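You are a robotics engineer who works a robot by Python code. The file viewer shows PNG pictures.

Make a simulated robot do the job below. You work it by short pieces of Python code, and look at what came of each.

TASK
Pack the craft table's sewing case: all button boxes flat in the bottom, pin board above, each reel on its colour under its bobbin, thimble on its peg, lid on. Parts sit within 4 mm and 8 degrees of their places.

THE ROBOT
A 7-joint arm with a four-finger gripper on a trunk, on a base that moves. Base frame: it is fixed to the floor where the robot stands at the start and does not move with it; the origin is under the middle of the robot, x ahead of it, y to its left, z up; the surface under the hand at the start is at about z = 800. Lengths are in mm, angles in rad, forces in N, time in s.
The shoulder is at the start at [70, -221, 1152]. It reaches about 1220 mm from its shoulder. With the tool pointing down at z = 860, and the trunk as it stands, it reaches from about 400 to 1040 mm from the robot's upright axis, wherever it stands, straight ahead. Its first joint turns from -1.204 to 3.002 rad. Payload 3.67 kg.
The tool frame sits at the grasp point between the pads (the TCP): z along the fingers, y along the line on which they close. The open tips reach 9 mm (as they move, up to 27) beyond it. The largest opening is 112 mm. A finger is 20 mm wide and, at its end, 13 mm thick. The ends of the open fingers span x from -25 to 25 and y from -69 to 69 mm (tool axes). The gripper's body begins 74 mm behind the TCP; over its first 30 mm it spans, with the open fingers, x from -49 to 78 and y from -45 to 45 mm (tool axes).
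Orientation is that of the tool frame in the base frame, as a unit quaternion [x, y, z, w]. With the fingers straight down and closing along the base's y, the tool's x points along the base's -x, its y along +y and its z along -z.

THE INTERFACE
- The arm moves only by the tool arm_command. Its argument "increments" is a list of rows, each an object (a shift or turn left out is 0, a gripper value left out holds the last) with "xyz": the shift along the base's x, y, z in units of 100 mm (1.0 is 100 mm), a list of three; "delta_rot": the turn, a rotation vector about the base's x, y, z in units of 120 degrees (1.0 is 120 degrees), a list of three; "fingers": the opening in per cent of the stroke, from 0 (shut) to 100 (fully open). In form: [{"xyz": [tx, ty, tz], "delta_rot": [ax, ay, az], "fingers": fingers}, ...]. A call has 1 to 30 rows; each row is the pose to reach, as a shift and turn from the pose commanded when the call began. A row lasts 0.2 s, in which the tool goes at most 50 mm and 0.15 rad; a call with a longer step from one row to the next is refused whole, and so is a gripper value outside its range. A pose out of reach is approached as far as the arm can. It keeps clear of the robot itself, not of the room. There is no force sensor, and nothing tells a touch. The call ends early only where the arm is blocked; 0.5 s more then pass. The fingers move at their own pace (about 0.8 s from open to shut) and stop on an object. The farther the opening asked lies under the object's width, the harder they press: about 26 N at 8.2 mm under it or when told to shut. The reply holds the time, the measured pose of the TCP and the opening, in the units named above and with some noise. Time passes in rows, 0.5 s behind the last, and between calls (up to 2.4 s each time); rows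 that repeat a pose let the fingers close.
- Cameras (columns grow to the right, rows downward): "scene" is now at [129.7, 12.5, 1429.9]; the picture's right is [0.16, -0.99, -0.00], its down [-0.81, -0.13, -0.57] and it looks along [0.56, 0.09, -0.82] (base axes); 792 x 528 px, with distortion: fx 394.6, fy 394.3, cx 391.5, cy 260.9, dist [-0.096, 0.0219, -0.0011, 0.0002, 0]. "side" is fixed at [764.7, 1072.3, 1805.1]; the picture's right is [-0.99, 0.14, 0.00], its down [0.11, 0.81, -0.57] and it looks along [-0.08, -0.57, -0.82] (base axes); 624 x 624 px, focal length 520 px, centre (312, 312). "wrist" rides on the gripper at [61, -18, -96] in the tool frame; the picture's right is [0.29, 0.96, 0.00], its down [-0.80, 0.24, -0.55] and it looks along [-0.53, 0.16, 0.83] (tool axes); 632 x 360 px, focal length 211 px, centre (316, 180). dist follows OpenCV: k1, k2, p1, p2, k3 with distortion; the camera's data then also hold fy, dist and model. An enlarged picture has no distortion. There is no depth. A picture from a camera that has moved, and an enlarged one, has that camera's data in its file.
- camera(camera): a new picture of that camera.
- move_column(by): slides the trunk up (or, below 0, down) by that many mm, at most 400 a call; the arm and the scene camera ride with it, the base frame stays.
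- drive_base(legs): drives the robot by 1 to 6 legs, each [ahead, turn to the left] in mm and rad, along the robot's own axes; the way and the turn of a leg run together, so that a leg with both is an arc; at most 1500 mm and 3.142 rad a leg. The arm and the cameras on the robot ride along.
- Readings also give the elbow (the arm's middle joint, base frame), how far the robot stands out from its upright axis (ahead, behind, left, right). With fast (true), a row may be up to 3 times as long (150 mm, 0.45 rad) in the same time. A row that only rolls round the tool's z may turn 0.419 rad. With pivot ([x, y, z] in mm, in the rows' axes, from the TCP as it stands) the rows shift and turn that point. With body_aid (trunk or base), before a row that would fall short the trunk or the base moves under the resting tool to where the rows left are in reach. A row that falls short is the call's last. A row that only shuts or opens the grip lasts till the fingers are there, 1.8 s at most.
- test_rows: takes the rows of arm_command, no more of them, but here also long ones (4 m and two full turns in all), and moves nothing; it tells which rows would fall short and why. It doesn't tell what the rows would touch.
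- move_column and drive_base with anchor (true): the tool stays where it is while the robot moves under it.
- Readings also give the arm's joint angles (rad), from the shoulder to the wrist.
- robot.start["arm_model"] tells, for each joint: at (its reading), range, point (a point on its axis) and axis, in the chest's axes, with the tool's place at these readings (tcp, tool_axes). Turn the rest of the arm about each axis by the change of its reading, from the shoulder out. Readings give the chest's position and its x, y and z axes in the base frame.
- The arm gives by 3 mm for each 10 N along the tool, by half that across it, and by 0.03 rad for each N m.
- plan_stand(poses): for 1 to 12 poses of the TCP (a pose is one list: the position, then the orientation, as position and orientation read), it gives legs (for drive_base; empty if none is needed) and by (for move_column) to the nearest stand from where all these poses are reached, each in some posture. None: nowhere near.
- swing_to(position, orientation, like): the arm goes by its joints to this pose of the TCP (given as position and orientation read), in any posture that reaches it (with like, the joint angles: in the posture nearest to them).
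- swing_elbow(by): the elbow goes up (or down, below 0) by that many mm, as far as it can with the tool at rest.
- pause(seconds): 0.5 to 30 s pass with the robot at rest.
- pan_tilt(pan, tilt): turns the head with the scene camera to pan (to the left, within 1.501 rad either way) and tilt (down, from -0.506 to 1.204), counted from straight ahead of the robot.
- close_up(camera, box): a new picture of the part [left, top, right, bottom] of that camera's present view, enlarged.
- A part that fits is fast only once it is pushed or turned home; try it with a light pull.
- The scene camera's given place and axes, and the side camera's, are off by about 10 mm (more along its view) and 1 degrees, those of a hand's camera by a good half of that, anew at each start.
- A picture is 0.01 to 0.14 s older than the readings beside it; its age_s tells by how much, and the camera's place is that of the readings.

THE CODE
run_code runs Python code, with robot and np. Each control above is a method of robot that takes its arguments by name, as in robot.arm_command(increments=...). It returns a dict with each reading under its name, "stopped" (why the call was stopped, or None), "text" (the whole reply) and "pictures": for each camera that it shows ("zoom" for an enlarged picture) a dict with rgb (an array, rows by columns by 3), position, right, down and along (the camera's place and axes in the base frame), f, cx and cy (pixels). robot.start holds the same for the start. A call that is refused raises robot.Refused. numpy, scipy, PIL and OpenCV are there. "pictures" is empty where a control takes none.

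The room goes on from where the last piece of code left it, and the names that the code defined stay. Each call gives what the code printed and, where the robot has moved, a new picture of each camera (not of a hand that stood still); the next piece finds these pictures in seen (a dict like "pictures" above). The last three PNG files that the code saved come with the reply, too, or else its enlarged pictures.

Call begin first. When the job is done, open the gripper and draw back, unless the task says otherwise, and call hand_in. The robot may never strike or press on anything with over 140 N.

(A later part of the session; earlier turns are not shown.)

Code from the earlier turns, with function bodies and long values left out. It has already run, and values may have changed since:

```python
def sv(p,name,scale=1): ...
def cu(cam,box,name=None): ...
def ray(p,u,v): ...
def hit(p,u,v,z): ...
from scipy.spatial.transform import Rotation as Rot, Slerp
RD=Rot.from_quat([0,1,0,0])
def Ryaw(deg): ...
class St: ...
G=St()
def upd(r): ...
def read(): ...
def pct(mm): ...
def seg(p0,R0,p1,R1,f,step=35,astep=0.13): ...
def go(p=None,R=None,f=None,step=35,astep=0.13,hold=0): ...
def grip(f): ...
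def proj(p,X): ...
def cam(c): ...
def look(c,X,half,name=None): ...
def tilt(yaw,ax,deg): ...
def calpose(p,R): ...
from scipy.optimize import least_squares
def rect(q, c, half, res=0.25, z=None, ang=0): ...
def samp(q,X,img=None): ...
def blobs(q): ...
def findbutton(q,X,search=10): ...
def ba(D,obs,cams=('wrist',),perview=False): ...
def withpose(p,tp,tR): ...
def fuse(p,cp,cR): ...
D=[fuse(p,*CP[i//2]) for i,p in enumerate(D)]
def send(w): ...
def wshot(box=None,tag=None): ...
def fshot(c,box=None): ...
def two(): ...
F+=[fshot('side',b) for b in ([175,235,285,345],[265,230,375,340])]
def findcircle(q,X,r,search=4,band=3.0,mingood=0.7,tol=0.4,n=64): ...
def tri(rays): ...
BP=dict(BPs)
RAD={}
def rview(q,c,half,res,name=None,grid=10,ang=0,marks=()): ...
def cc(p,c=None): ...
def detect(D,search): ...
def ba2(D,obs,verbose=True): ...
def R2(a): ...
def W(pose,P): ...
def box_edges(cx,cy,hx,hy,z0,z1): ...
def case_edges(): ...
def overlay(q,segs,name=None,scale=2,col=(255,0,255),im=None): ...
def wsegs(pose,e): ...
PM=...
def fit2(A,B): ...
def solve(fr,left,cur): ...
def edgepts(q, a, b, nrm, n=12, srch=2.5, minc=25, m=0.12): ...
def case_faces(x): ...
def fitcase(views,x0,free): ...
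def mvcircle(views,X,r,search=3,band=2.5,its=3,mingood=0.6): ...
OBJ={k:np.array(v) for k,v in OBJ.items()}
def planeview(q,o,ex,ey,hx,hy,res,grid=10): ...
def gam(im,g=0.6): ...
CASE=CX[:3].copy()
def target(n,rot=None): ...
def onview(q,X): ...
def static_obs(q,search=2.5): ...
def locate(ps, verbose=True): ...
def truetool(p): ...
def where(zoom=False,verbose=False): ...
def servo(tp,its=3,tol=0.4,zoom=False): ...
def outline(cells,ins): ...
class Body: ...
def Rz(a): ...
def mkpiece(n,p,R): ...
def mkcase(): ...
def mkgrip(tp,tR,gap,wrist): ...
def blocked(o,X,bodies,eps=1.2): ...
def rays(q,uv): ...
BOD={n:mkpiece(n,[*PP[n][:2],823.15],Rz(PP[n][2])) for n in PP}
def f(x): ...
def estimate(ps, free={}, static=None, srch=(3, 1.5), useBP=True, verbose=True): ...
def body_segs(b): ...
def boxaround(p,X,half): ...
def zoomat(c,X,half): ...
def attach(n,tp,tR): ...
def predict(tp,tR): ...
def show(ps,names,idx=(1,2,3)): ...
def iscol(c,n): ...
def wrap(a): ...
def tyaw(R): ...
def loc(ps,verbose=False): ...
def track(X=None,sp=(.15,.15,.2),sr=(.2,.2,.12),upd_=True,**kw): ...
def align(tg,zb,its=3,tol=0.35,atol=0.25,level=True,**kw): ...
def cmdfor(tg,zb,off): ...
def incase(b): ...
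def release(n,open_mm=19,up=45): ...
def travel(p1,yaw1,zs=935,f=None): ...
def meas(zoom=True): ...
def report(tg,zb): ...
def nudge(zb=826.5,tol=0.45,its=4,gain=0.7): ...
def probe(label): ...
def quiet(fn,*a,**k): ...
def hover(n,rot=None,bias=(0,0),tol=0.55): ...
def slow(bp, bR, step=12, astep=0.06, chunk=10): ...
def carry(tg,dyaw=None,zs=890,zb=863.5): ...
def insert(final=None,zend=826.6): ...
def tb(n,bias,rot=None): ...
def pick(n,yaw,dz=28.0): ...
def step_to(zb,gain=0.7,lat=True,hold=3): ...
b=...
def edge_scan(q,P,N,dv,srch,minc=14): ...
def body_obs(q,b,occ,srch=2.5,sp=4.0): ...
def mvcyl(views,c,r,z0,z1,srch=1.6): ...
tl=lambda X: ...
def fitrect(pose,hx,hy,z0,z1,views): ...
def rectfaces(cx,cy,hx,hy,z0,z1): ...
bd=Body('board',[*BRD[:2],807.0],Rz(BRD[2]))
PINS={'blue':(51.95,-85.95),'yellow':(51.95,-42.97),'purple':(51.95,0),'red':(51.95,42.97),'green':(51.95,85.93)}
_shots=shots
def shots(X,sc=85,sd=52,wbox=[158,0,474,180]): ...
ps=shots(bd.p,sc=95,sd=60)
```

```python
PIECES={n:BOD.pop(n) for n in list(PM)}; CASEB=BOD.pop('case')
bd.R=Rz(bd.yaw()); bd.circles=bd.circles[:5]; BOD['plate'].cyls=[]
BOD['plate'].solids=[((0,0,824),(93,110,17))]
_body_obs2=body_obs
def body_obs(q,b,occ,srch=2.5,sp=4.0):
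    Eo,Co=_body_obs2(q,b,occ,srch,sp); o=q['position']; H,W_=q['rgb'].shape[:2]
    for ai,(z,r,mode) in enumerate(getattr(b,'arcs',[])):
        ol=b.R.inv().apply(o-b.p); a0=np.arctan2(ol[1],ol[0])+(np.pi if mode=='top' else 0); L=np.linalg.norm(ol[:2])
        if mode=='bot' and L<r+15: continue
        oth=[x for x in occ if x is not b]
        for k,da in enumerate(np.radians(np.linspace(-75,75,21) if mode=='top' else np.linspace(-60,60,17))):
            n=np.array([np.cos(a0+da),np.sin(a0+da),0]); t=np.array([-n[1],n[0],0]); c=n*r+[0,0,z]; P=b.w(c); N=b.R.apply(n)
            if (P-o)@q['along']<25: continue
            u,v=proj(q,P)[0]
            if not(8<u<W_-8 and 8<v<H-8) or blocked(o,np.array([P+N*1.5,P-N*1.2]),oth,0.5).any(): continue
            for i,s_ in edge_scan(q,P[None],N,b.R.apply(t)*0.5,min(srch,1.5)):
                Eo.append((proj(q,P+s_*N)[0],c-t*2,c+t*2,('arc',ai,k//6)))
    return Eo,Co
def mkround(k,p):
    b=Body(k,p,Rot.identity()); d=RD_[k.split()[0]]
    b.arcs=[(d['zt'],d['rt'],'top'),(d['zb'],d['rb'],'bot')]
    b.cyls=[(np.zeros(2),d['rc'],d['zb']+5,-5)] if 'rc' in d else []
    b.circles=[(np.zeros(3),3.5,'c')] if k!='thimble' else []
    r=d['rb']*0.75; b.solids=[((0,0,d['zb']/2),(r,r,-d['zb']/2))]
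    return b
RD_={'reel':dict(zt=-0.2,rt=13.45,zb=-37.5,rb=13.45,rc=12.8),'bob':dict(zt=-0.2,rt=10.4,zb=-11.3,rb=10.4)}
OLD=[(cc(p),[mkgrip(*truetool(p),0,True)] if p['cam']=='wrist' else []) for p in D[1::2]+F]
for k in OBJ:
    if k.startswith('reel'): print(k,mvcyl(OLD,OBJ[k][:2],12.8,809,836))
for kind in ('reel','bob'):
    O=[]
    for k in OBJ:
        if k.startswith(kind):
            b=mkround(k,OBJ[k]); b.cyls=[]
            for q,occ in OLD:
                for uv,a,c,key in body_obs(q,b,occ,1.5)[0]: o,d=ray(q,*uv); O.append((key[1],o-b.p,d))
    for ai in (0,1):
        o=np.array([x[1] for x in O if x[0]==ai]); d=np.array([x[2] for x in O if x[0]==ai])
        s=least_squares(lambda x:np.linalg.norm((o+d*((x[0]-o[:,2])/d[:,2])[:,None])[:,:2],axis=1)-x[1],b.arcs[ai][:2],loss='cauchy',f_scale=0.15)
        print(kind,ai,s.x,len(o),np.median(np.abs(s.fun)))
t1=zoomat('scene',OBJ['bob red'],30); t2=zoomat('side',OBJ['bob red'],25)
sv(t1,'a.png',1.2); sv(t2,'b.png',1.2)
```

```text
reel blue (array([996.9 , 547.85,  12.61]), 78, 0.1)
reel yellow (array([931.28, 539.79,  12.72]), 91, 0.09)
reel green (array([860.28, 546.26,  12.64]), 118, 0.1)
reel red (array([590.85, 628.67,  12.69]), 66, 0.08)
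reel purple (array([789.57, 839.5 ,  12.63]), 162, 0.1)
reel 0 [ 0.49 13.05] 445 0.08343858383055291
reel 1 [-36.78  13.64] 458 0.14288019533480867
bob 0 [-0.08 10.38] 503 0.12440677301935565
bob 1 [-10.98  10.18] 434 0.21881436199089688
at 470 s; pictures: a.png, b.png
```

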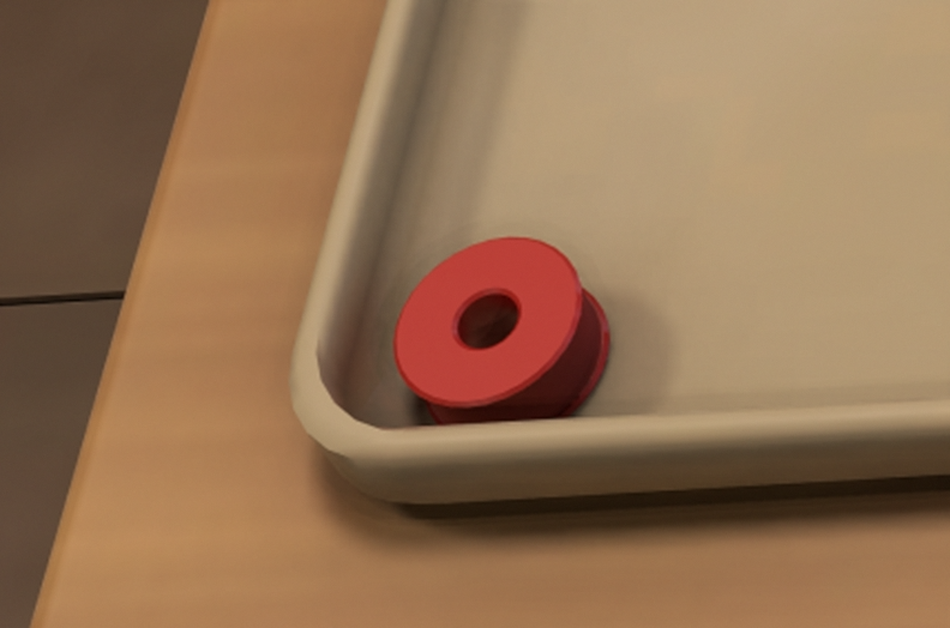

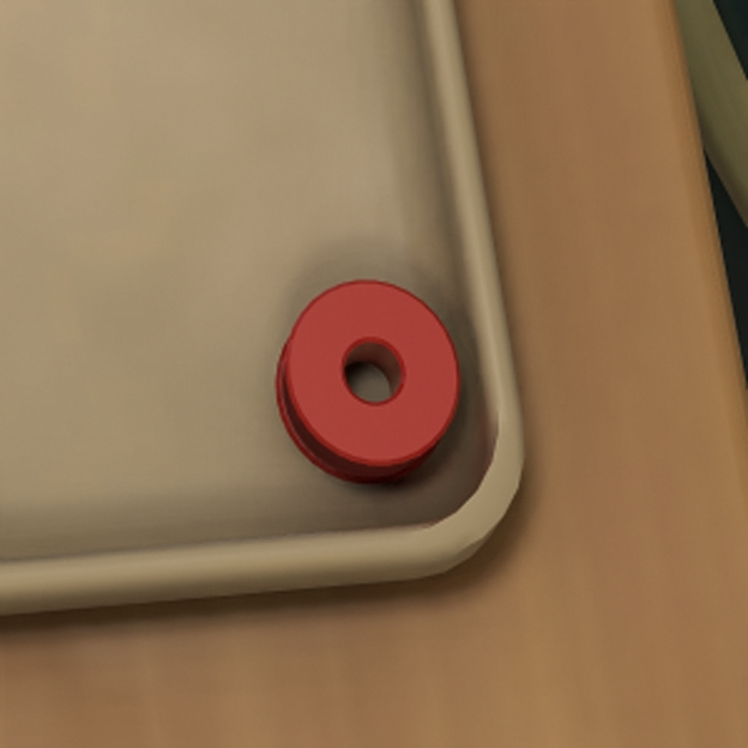

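```python
RD_={'reel':dict(zt=0.0,rt=13.33,zb=-37.0,rb=13.55,rc=12.66),'bob':dict(zt=-0.1,rt=10.38,zb=-11.0,rb=10.2)}
def rimfit(p0,nrm,along,views,half=25):
    # silhouettes of the rim's round top seen from several sides: profile rays in the plane across the rim
    out=[]
    for q in views:
        ss=np.arange(-8,8,0.1); P=np.array(p0)+ss[:,None]*np.array(nrm)
        if not(onview(q,P[0]) and onview(q,P[-1])): continue
        v=np.nanmean([samp(q,P+np.array(along)*k) for k in np.linspace(-6,6,7)],0)
        d=np.array(p0)-q['position']; out.append((np.degrees(np.arctan2(d@nrm,-d[2])),v))
    out.sort(key=lambda x:x[0]); print([round(a) for a,v in out])
    return np.vstack([np.repeat(np.repeat(v[None],24,0),5,1) for a,v in out]).clip(0,255).astype(np.uint8)
ims=[rview(cc(t),[*OBJ['bob red'][:2],815],35,0.1,grid=5,ang=-4) for t in (t1,t2)]
sv(np.hstack(ims),'a.png')
u1=zoomat('scene',[586,605,820],36); u2=zoomat('side',[586,605,820],36)
sv(np.hstack([rview(cc(t),[586,605,815],49,0.14,grid=5,ang=-4) for t in (u1,u2)]),'b.png')
u1=zoomat('scene',[828,550,820],40); u2=zoomat('side',[828,550,820],40)
sv(np.hstack([rview(cc(t),[828,550,815],56,0.16,grid=5,ang=-4) for t in (u1,u2)]),'c.png')
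```

```text
at 470 s; pictures: a.png, b.png, c.png
```

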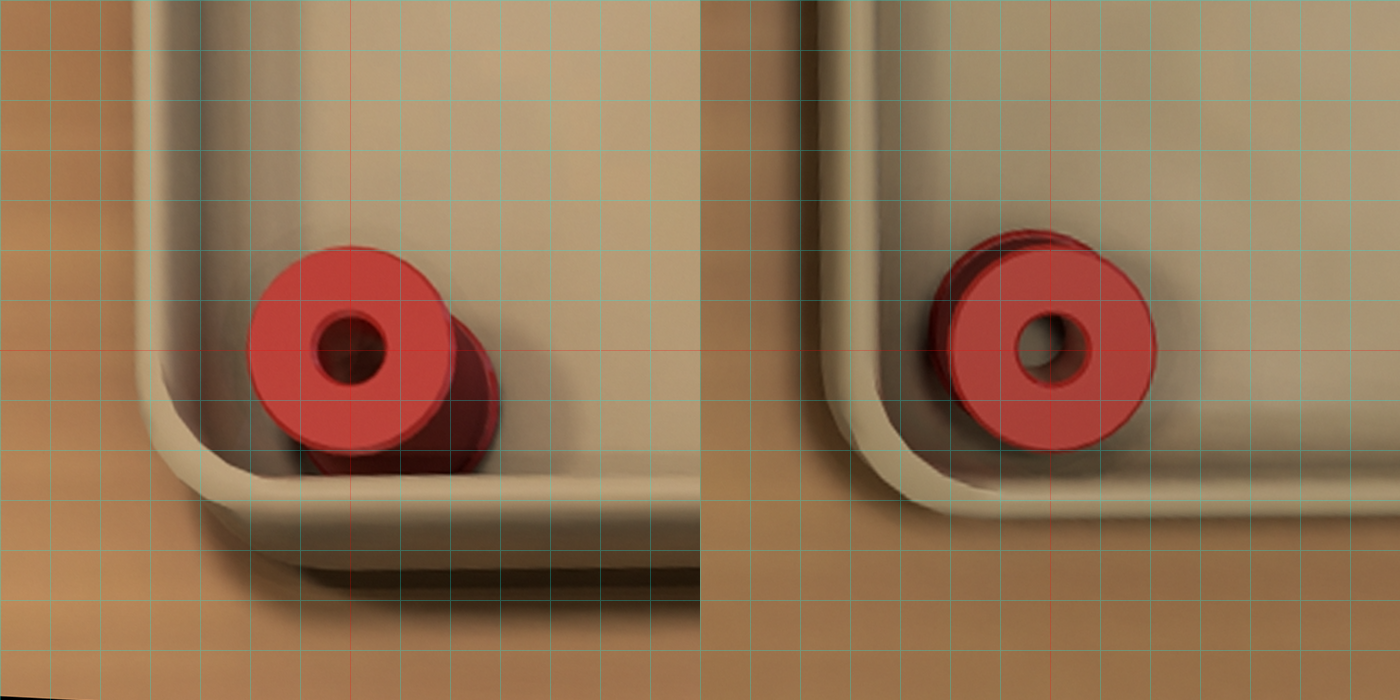

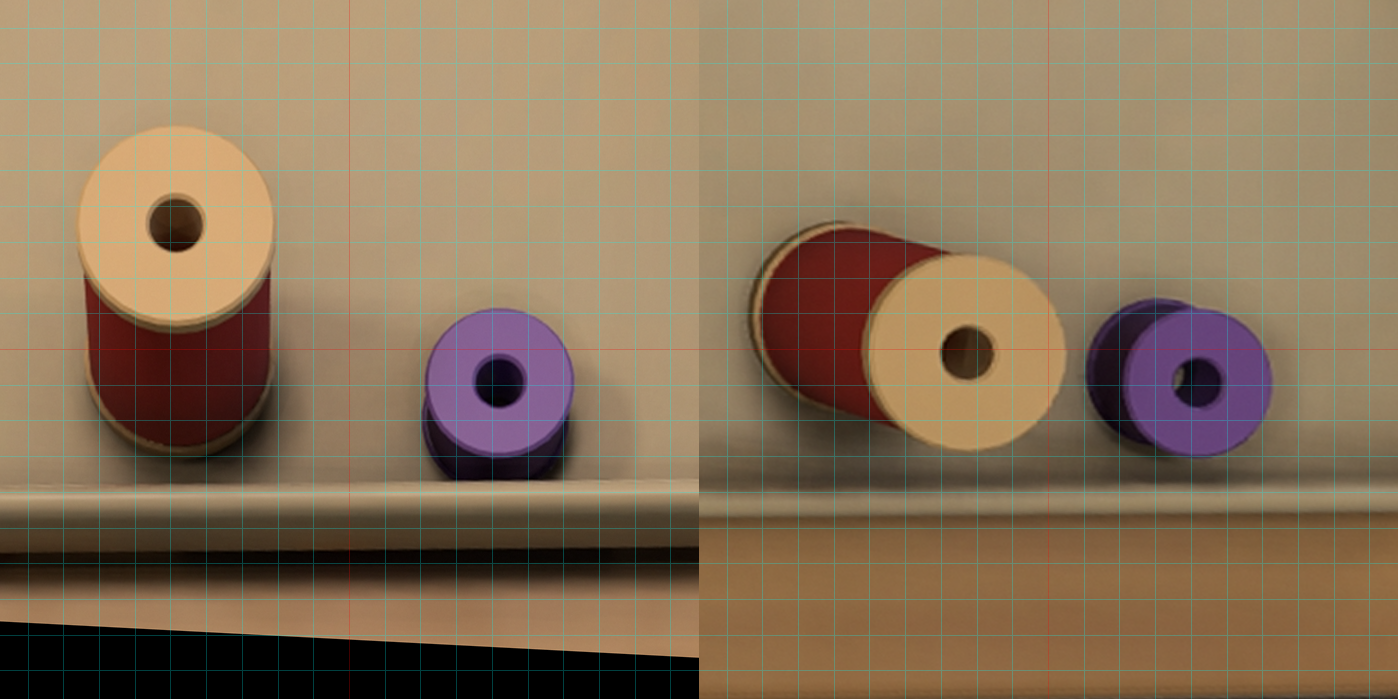

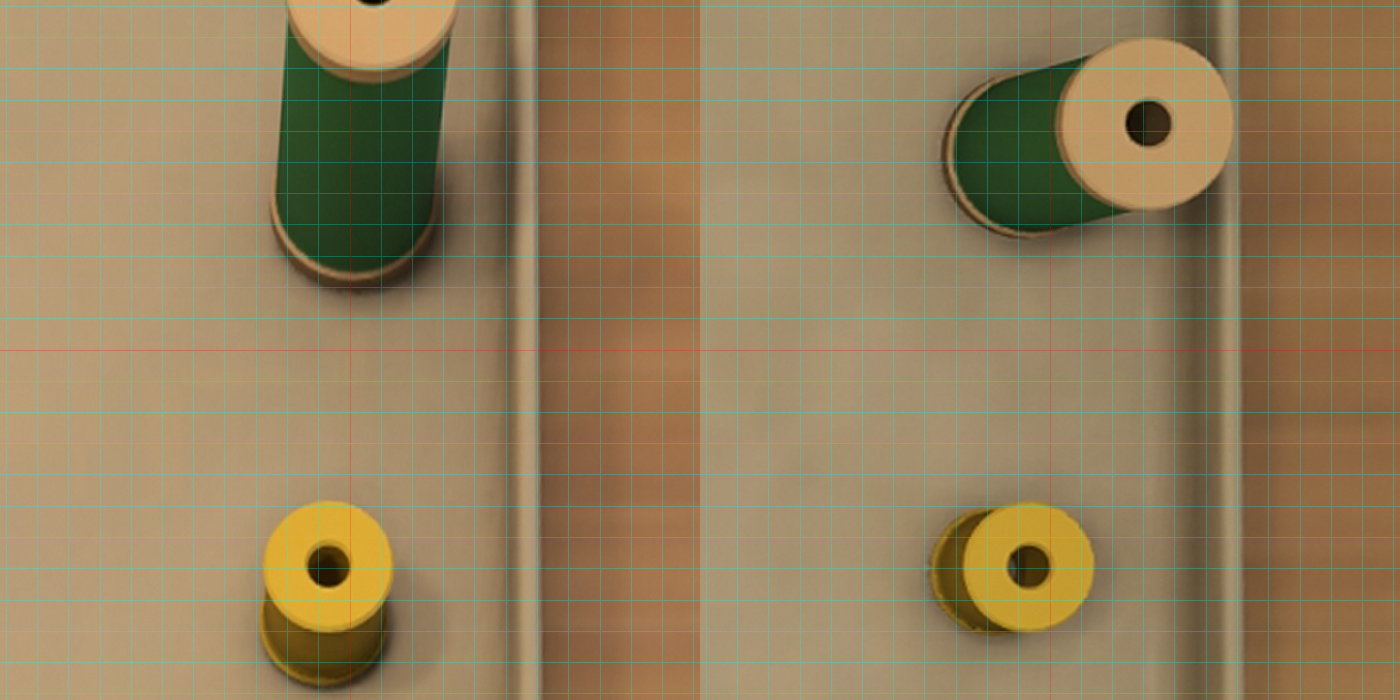

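```python
BP.clear(); RAD.clear()
for k,xy in {'reel blue':(996.85,547.87),'reel yellow':(931.25,539.87),'reel green':(860.29,546.31),'reel red':(590.87,628.7),'reel purple':(789.58,839.52)}.items(): OBJ[k][:2]=xy
for k,X in OBJ.items():
    if k!='thimble': BOD[k]=mkround(k,X)
_bs=body_segs
def body_segs(b):
    e=_bs(b)
    for z,r,m in getattr(b,'arcs',[]):
        P=b.w(np.array([[r*np.cos(t),r*np.sin(t),z] for t in np.linspace(0,2*np.pi,33)])); e+=list(zip(P[:-1],P[1:]))
    return e
def wbox_at(X,half=80):
    q=dict(position=None); tp=G.cp-G.off
    p=withpose(dict(cam='wrist',f=211.3,cx=316.,cy=180.,rgb=np.zeros((360,632,1))),tp,G.cR)
    return boxaround(p,X,half)
def shots(X,sc=66,sd=45,wbox=None):
    return _shots(X,sc,sd,wbox_at(X,105) if wbox is None else wbox)
def meas(X=None):
    ws=[wshot(),wshot([158,0,474,180] if X is None else wbox_at(X,105))]; loc(ws); G.ws=ws; G.tp,G.tR=truetool(ws[0]); G.off=G.cp-G.tp
    return G.off
def approach(k,yaw,tipz,op,xoff=0,zs=965,tol=0.45):
    b=BOD[k]; G.held=None; R=Ryaw(yaw); xy=b.p[:2]-R.apply([xoff,0,0])[:2]; zg=tipz+27.5; ztop=b.p[2]+27.5
    travel(np.r_[xy,ztop+14],yaw,zs=zs,f=pct(op)); G.off=np.zeros(3); meas(b.p)
    go(np.r_[xy,ztop+4]+G.off,step=6,hold=3); meas(b.p); e=np.r_[xy,ztop+4]-G.tp; print('err',e)
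    w_=seg(G.cp,G.cR,G.cp+[*(0.7*e[:2]),0],G.cR,G.f); w_+=seg(w_[-1][0],G.cR,w_[-1][0]+[0,0,zg-G.tp[2]],G.cR,G.f,4); send(w_+[w_[-1]]*3)
    for i in range(5):
        meas(b.p); e=np.r_[xy,zg]-G.tp; print('err',e)
        if (np.abs(e[:2]).max()<tol and abs(e[2])<0.7) or i==4: break
        go(G.cp+0.6*e,hold=3)
def grasp(k,cmd,gaprange,lift=8):
    attach(k,G.tp,G.tR); G.hp[1]=0
    grip(cmd); print('gap',G.gap); assert gaprange[0]<G.gap<gaprange[1]
    go(G.cp+[0,0,lift],step=2.5,hold=3)
    return track(sp=(.6,.6,.5),sr=(1.5,1.5,.01))
YB=bd.yaw()+90
approach('reel green',YB,819,38)
ps=grasp('reel green',0,(22,27.5)); show(ps,['reel green'])
```

```text
elbow [627.8, 183.2, 1315.3] [1.967, 0.604, 0.929, 1.841, -1.346, -1.108, -0.408]
err [-0.8   0.11 -0.09]
err [0.65 0.24 0.14]
err [-0.58 -0.06 -0.64]
err [-0.39 -0.21  0.26]
gap 24.8
   reel green [859.76 547.08 851.01] yaw 0.03 tilt [0.26 0.42] moved [-0.06  0.37  0.36] sd [0.15 0.14 0.14] [0.29 0.36 0.01]
   {'wr:reel green': ((42, 2), 0.12), 'sc:reel green': ((5, 0), 0.07), 'si:reel green': ((9, 0), 0.02)}
   in hand [-0.16  0.07  4.39] relyaw -86.12 tool [859.81 546.92 855.4 ] cmd-true [ 0.13 -1.49 -1.68] gap 24.8
at 485 s; pictures: scene, wrist, side, a.png, b.png, c.png
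```

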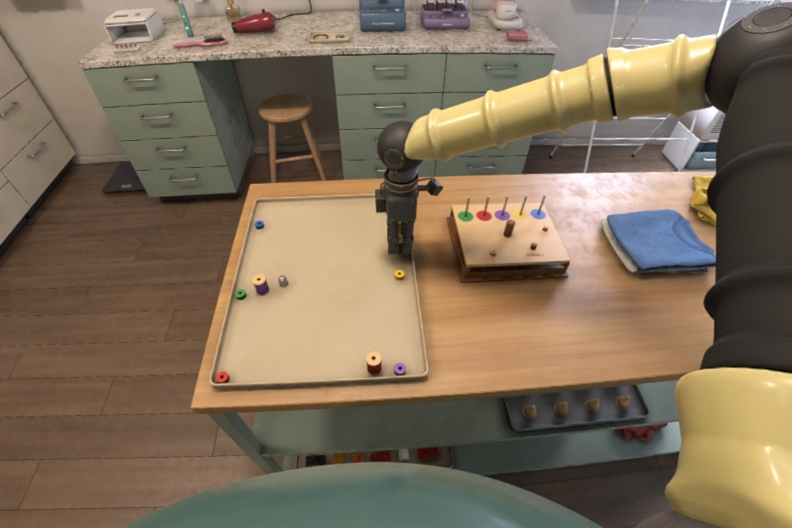

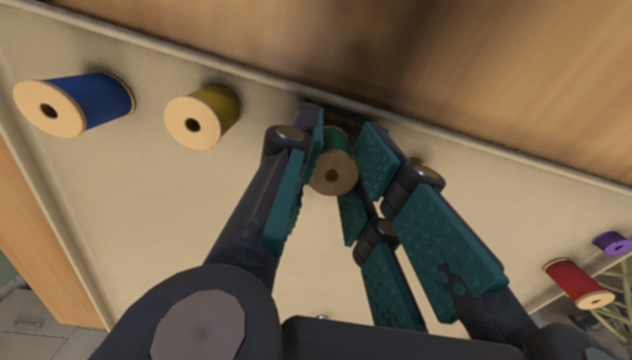

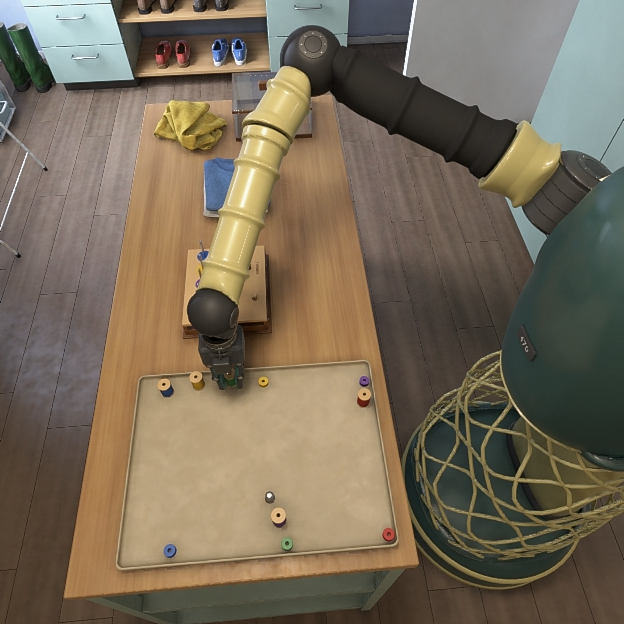

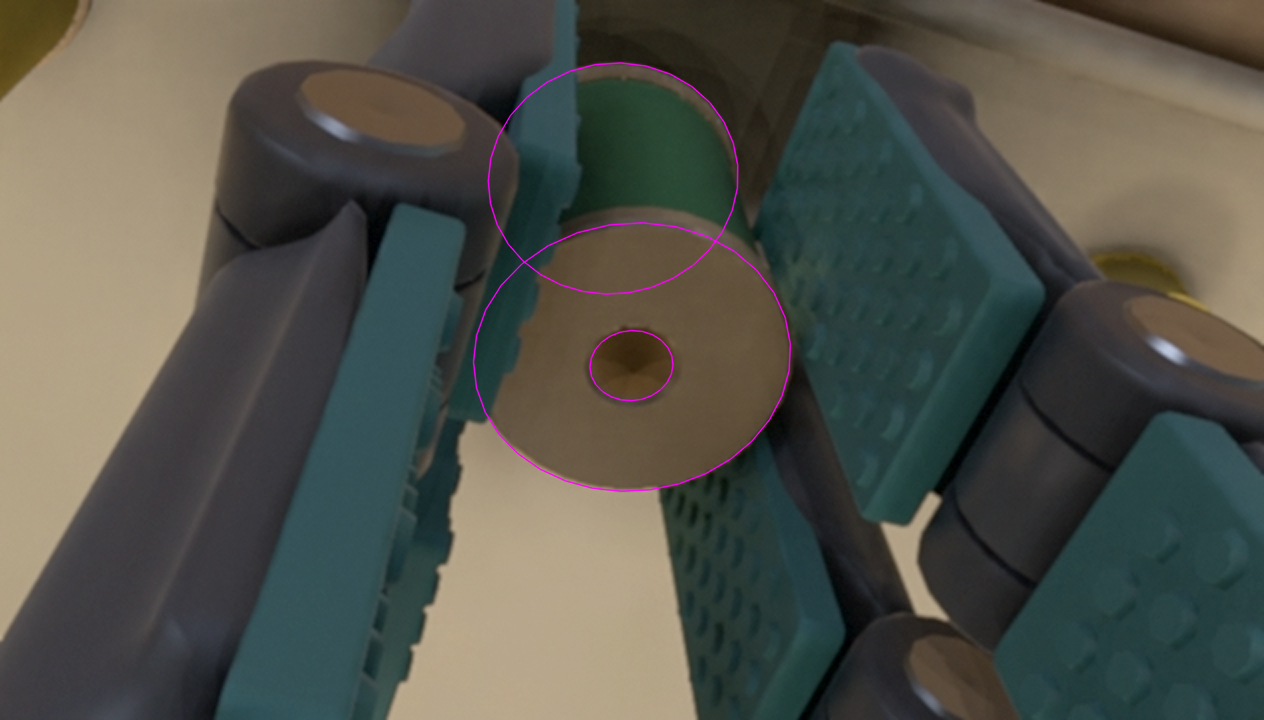

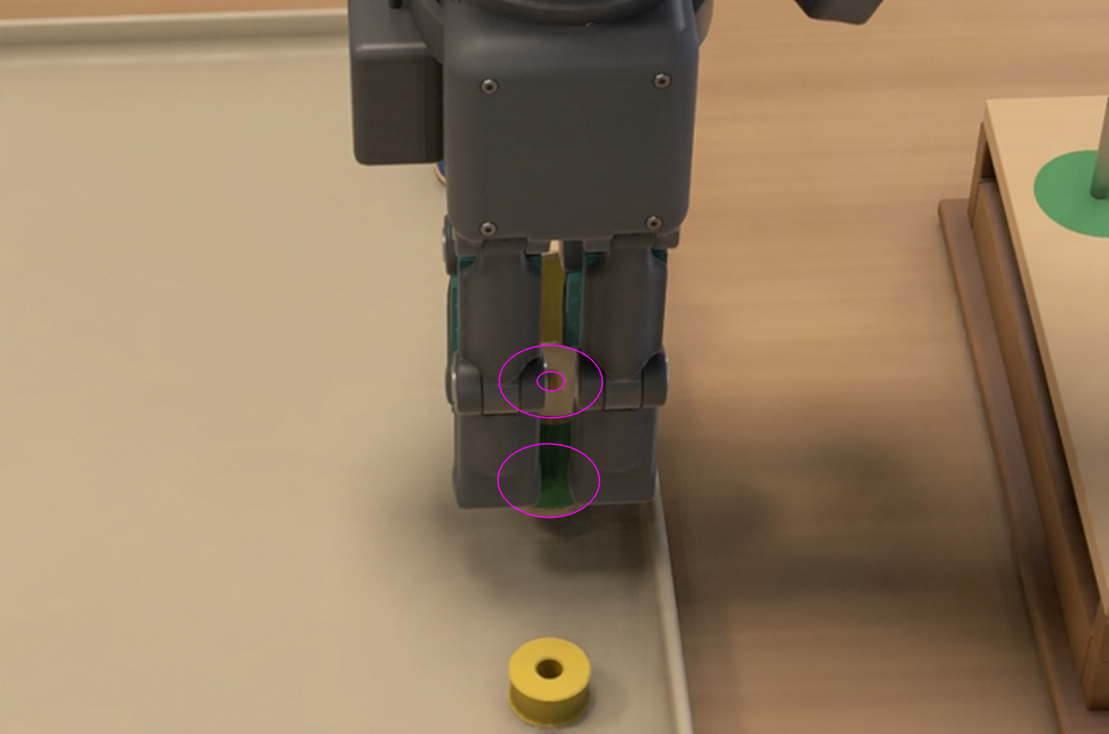

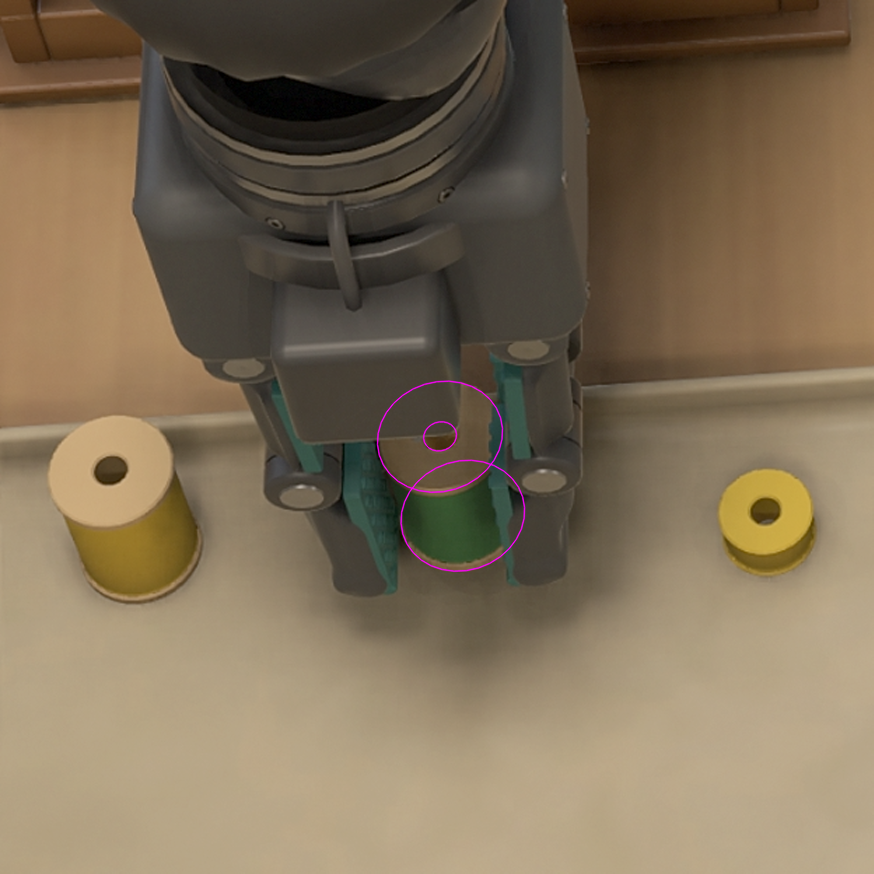

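```python
HH={'reel':37.7,'bob':11.5,'thimble':20.0}
def rtrack(sp=(.25,.25,.3),sr=(.25,.25,.01),**kw): return quiet(track,sp=sp,sr=sr,**kw)
def rerr(xy,zb):
    b=BOD[G.held]; h=HH[G.held.split()[0]]; B=b.w([0,0,-h]); e=np.r_[xy,zb]-B
    print(' ERR',e,'tilt',b.tilt(),'hp',G.hp,'gap',G.gap); return e
def rstep(xy,zb,gain=0.6,step=3):
    b=BOD[G.held]; h=HH[G.held.split()[0]]; e=np.r_[xy,zb]-b.w([0,0,-h]); e[:2]*=gain
    if abs(e[2])<1.5: e[2]*=0.6
    p=G.cp+e
    w_=(seg(G.cp,G.cR,np.r_[p[:2],G.cp[2]],G.cR,G.f) if e[2]<-2.5 else [])
    w_+=seg(w_[-1][0] if w_ else G.cp,G.cR,p,G.cR,G.f,step)
    send(w_+[w_[-1]]*3); rtrack(); return rerr(xy,zb)
def pinxy(c): return bd.w([*PINS[c],0])[:2]
def rcarry(xy,zb,yaw,zclear=914):
    h=HH[G.held.split()[0]]; c=G.cp+G.cR.apply(G.hp); Rb=Ryaw(yaw)*G.hR
    slow([*c[:2],zclear+h],G.cR*G.hR,step=14)
    slow([*xy,zclear+h],Rb,step=18,astep=0.08,chunk=15)
    if zb<zclear: slow([*xy,zb+h],Rb,step=5)
    go(hold=3); print('elbow',G.r['elbow'],G.r['joint angles'])
    rtrack(sp=(.4,.4,.4)); return rerr(xy,zb)
def rhover(xy,ztop,tol=0.4):
    for i in range(7):
        e=rstep(xy,ztop+1.5,0.7 if i<2 else 0.5)
        if np.linalg.norm(e[:2])<tol and abs(e[2])<0.9: break
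    print(G.log)
G.hR=Rot.from_matrix((RD.inv()*Rz(-YB)).as_matrix())
xy=pinxy('green'); rcarry(xy,912,YB); rhover(xy,906); show(G.ps,['reel green','board'])
```

```text
gaps [24.8, 24.8]
gaps [24.8]
gaps [24.8]
elbow [558.0, 100.8, 1315.5] [2.053, 0.803, 0.92, 1.705, -1.269, -1.257, -0.745]
 ERR [-0.6   0.13  0.05] tilt [ 0.08 -0.07] hp [0.07 0.06 4.14] gap 24.8
 ERR [ 0.64  0.07 -0.71] tilt [ 0.02 -0.09] hp [0.11 0.02 4.06] gap 24.8
 ERR [-0.36 -0.32 -0.46] tilt [-0.05 -0.08] hp [0.11 0.05 4.07] gap 24.8
 ERR [0.33 0.14 0.06] tilt [-0.02 -0.07] hp [0.15 0.01 3.98] gap 24.8
   reel green [914.65 387.52 945.14] yaw -0.02 tilt [-0.02 -0.07] moved [0.12 0.02 0.02] sd [0.09 0.11 0.12] [0.17 0.19 0.01]
   {'wr:reel green': ((47, 2), 0.2), 'sc:reel green': ((8, 0), 0.03), 'si:reel green': ((15, 1), 0.08)}
   in hand [0.15 0.01 3.98] relyaw -86.22 tool [914.68 387.68 949.12] cmd-true [ 0.21 -0.16 -0.18] gap 24.8
at 498 s; pictures: scene, wrist, side, a.png, b.png, c.png
```

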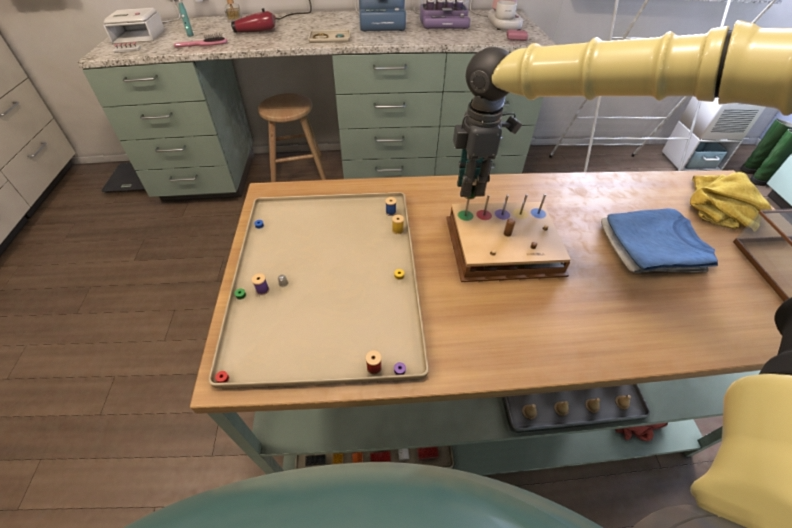

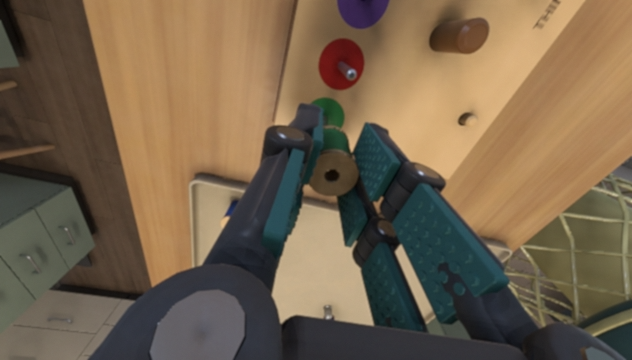

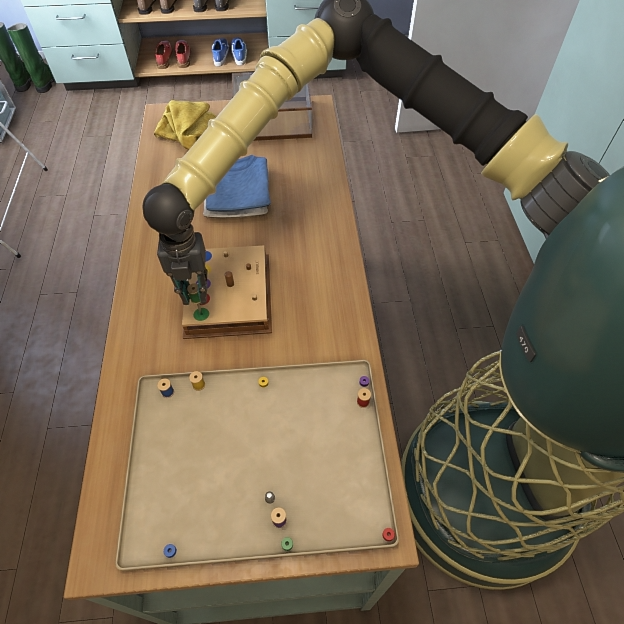

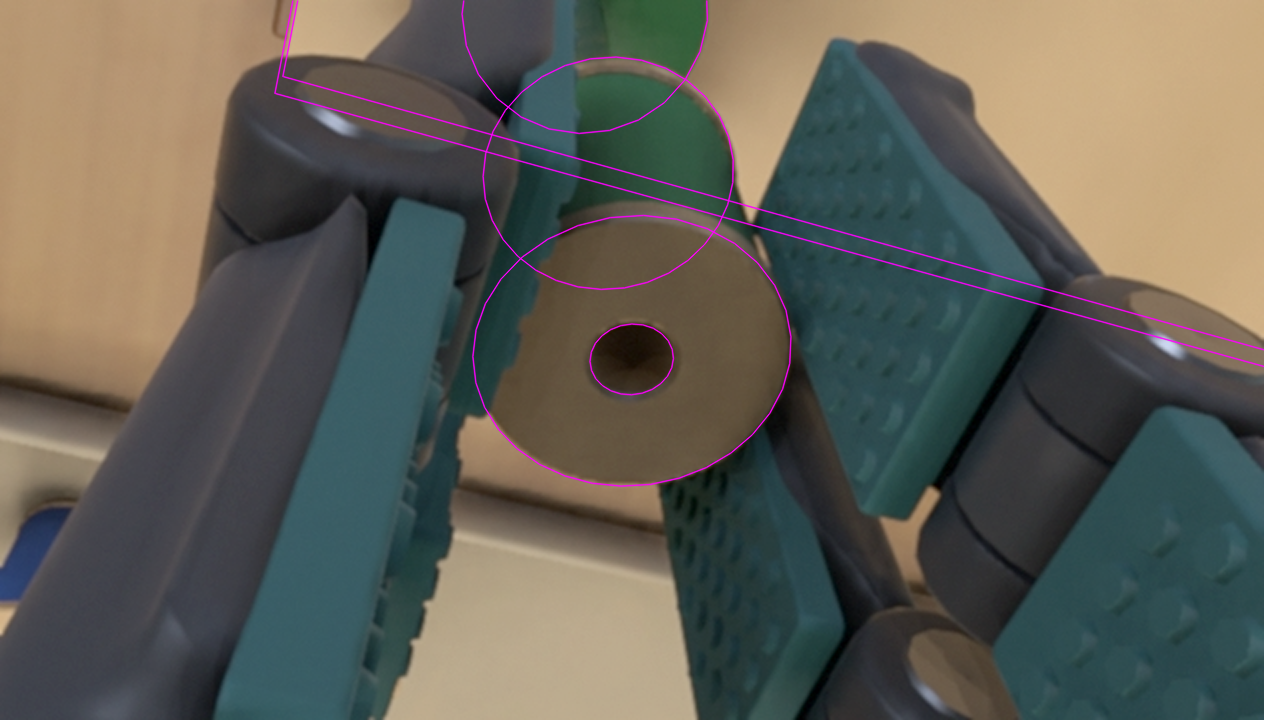

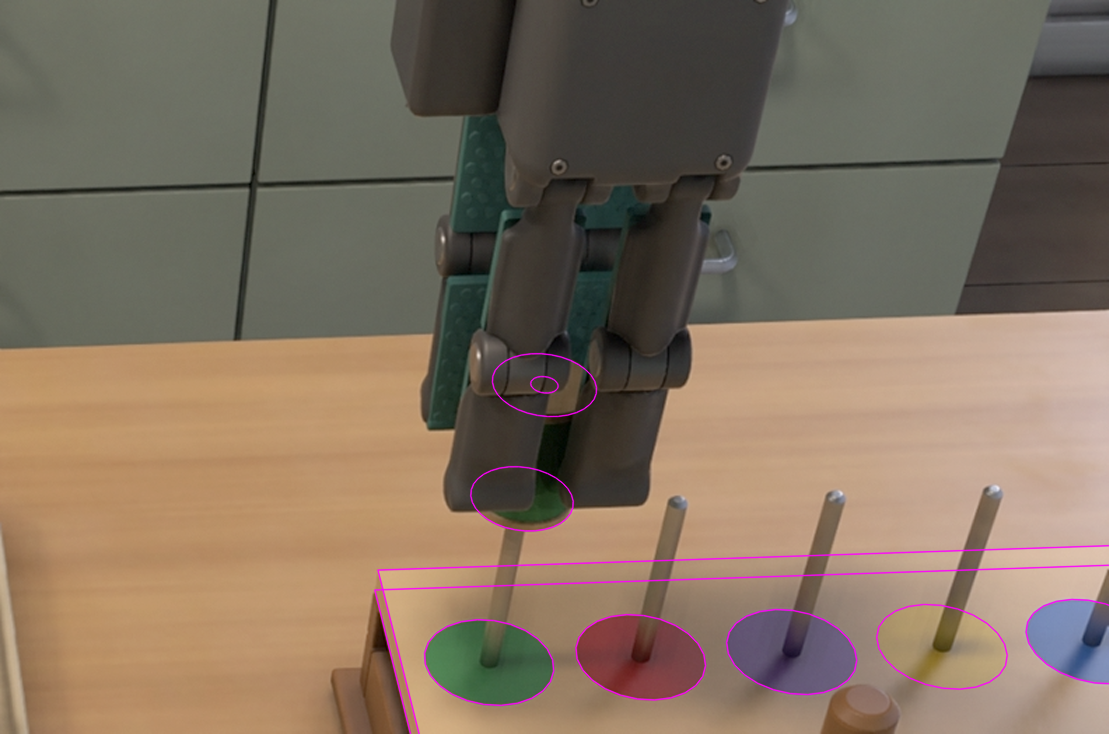

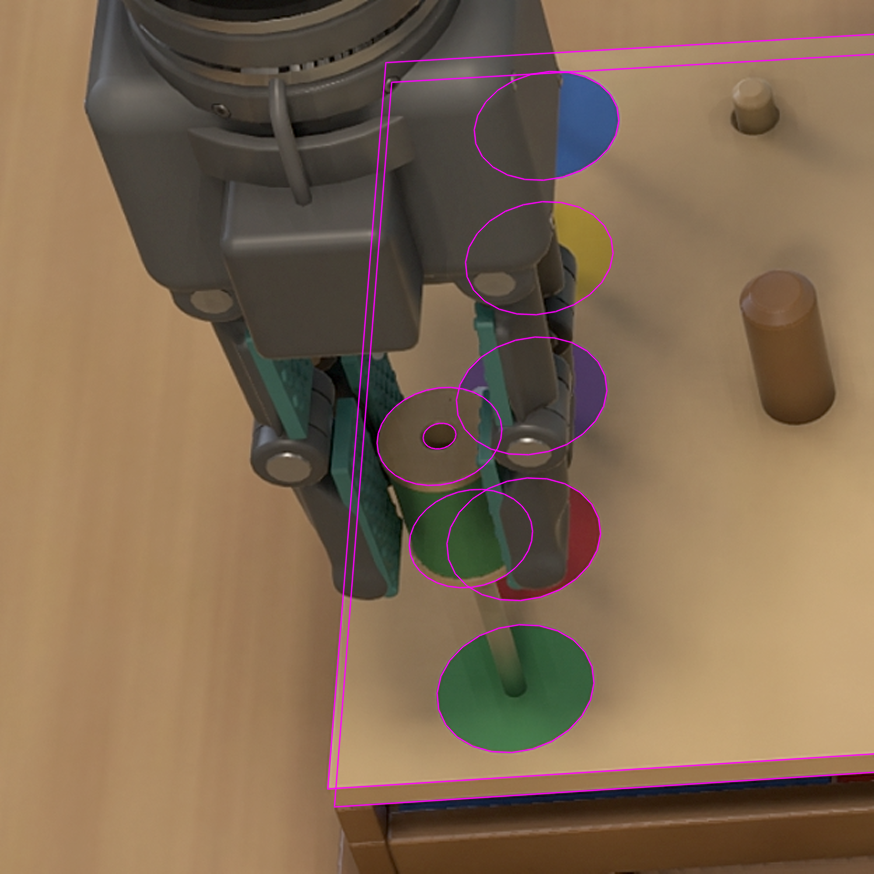

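```python
def rinsert(xy,zs):
    hz=G.hp[2]
    for zb in zs:
        e=rstep(xy,zb,0.5)
        if abs(e[2])>1.6 or abs(G.hp[2]-hz)>1.2 or np.abs(BOD[G.held].tilt()).max()>1.5: print('CAUGHT?',G.log); return False
    return True
def rrelease(op,up=50):
    k=G.held; grip(pct(op)); G.held=None
    go(G.cp+[0,0,up/2],step=6); go(G.cp+[0,0,up/2],step=12,hold=3)
    b=BOD[k]; b.R=Rot.identity(); ps=shots(b.p); estimate(ps,{k:((1,1,1),(.5,.5,.01)),'board':((.3,.3,.05),(.01,.01,.1))}); G.ps=ps
    print(k,'on board',bd.R.inv().apply(b.p-bd.p),'board',incase(bd))
if rinsert(xy,(902,893,872,854,850.6)): rrelease(33)
show(G.ps,['reel green'],idx=(2,3))
```

```text
ERR [-0.12 -1.04  0.84] tilt [-0.07  0.09] hp [-0.    0.11  4.28] gap 24.8
 ERR [ 0.28 -0.22 -0.62] tilt [0.02 0.14] hp [-0.09  0.17  4.4 ] gap 24.8
 ERR [0.13 0.44 0.61] tilt [0.06 0.18] hp [-0.14  0.21  4.55] gap 24.8
 ERR [-0.36  0.21 -0.26] tilt [0.08 0.09] hp [-0.08  0.32  4.54] gap 24.8
 ERR [ 0.57 -0.16  0.24] tilt [0.22 0.07] hp [-0.09  0.18  4.31] gap 24.8
   reel green [914.59 388.81 888.31] yaw -0.00 tilt [-0.57  0.51] moved [0.03 0.9  0.26] sd [0.09 0.12 0.16] [0.23 0.25 0.01]
   board [857.53 305.53 849.92] yaw -3.65 tilt [ 0. -0.] moved [ 0.    0.18 -0.01] sd [0.07 0.1  0.05] [0.01 0.01 0.05]
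   {'wr:board': ((105, 1), 0.22), 'wr:reel green': ((59, 1), 0.21), 'sc:board': ((131, 3), 0.03), 'sc:reel green': ((31, 0), 0.28), 'si:board': ((75, 0), 0.04), 'si:reel green': ((38, 1), 0.42)}
reel green on board [51.64 86.74 38.39] board [  0.47   0.98 849.92  -0.07]
at 511 s; pictures: scene, wrist, side, a.png, b.png
```

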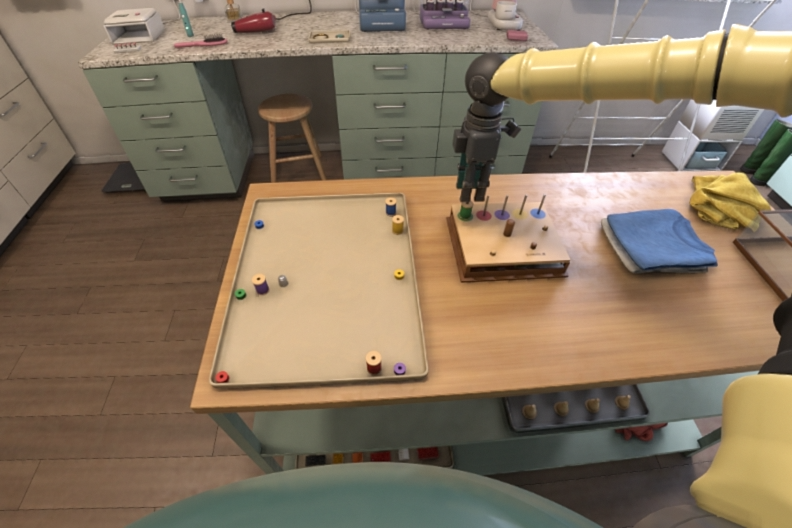

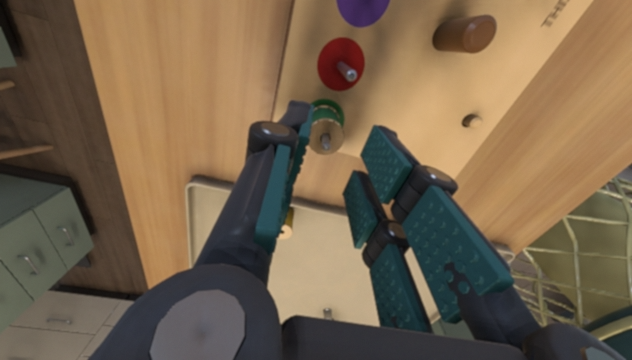

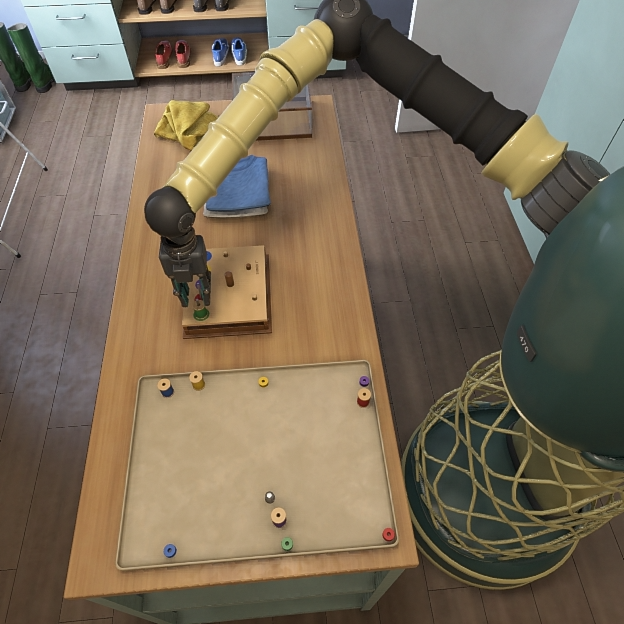

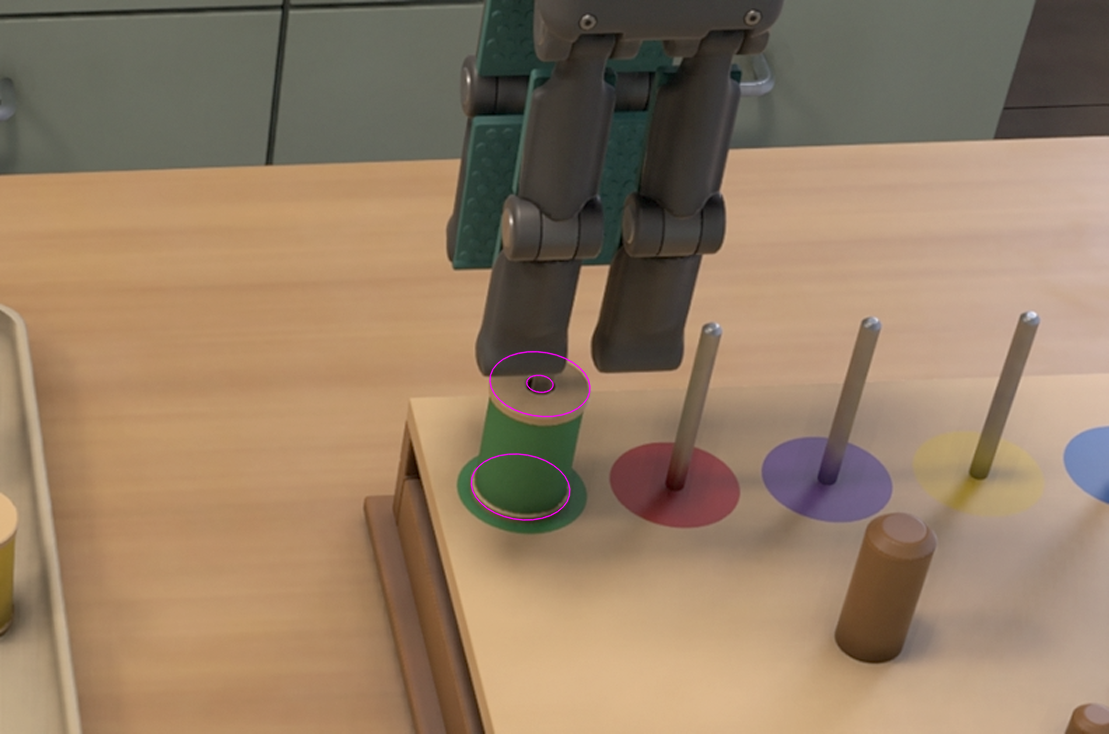

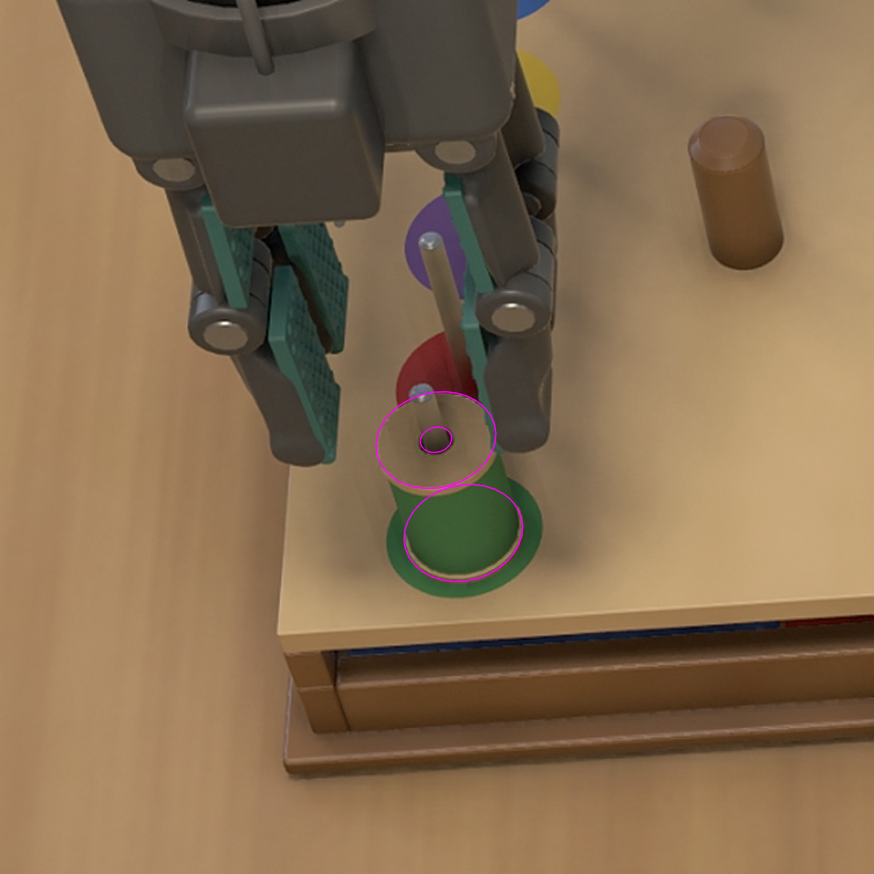

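```python
def park(k):
    b=BOD[k]; b.R=Rot.identity(); b.arcs=[]; b.cyls=[]; b.circles=[]
park('reel green')
def doreel(c,yaw=None):
    k='reel '+c; yaw=YB if yaw is None else yaw
    approach(k,yaw,819,38)
    grasp(k,0,(23.5,26.5)); print(G.hp)
    assert np.abs(BOD[k].tilt()).max()<1.5 and G.gap>23.5
    G.hR=RD.inv()*Rz(-yaw)
    xy=pinxy(c); rcarry(xy,912,YB); rhover(xy,906)
    if rinsert(xy,(902,893,872,854,850.7)): rrelease(33); show(G.ps,[k],idx=(2,3)); park(k)
    else: show(G.ps,[k])
doreel('yellow')
```

```text
elbow [645.4, 207.8, 1301.8] [1.925, 0.548, 0.942, 1.642, -1.267, -1.134, -0.56]
err [-0.05  1.59  0.98]
err [ 0.74 -0.11  0.56]
err [-0.26  0.16  0.44]
gap 25.5
   reel yellow [931.42 539.74 849.04] yaw -0.03 tilt [0.67 0.3 ] moved [-0.13 -0.85 -0.53] sd [0.15 0.14 0.17] [0.28 0.33 0.01]
   {'wr:reel yellow': ((52, 2), 0.15), 'sc:reel yellow': ((6, 0), 0.07), 'si:reel yellow': ((14, 0), 0.05)}
   in hand [0.75 0.11 5.06] relyaw -86.17 tool [931.61 540.47 854.1 ] cmd-true [-0.53 -1.16  0.03] gap 25.5
[0.75 0.11 5.06]
gaps [25.5, 25.5]
gaps [25.5, 25.1]
gaps [25.1]
elbow [499.5, 37.8, 1296.6] [2.094, 0.965, 0.869, 1.669, -1.295, -1.3, -0.929]
 ERR [-0.43 -1.47 -0.49] tilt [ 0.24 -0.15] hp [1.03 0.08 4.85] gap 25.1
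 ERR [-0.25 -0.38 -0.01] tilt [ 0.08 -0.37] hp [1.02 0.09 4.9 ] gap 25.1
 ERR [0.33 0.41 0.63] tilt [ 0.19 -0.39] hp [1.05 0.1  4.86] gap 25.1
 ERR [-0.14  0.07  0.37] tilt [ 0.21 -0.46] hp [1.11 0.05 4.77] gap 25.1
   reel yellow [906.92 258.97 944.83] yaw -0.06 tilt [ 0.21 -0.46] moved [ 0.28 -0.04  0.12] sd [0.09 0.11 0.11] [0.17 0.19 0.01]
   {'wr:reel yellow': ((54, 2), 0.17), 'sc:reel yellow': ((9, 0), 0.07), 'si:reel yellow': ((21, 1), 0.08)}
   in hand [1.11 0.05 4.77] relyaw -86.22 tool [907.07 260.07 949.6 ] cmd-true [-0.58 -1.08  0.54] gap 25.1

 ERR [-0.    0.79 -0.86] tilt [ 0.24 -0.48] hp [1.16 0.02 4.67] gap 25.1
 ERR [ 0.88 -0.36  0.36] tilt [ 0.25 -0.31] hp [1.01 0.12 4.95] gap 25.1
 ERR [-0.21 -0.87 -0.11] tilt [ 0.29 -0.13] hp [1.11 0.04 4.81] gap 25.1
 ERR [-0.57 -0.48 -0.17] tilt [ 0.21 -0.3 ] hp [1.12 0.18 4.82] gap 25.1
 ERR [ 0.17 -0.17  0.38] tilt [ 0.25 -0.41] hp [0.99 0.21 5.02] gap 25.1
   reel yellow [906.73 259.11 887.82] yaw -0.00 tilt [ 0.04 -0.05] moved [ 0.1  -0.14 -0.19] sd [0.08 0.12 0.13] [0.19 0.22 0.01]
   board [857.51 305.28 849.92] yaw -3.68 tilt [0. 0.] moved [-0.02 -0.25  0.  ] sd [0.04 0.09 0.05] [0.01 0.01 0.04]
   {'wr:board': ((149, 1), 0.23), 'wr:reel yellow': ((66, 2), 0.12), 'sc:board': ((145, 3), 0.02), 'sc:reel yellow': ((32, 1), 0.09), 'si:board': ((131, 1), 0.02), 'si:reel yellow': ((41, 1), 0.41)}
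reel yellow on board [ 52.08 -42.92  37.9 ] board [  0.46   0.73 849.92  -0.1 ]
at 551 s; pictures: scene, wrist, side, a.png, b.png
```

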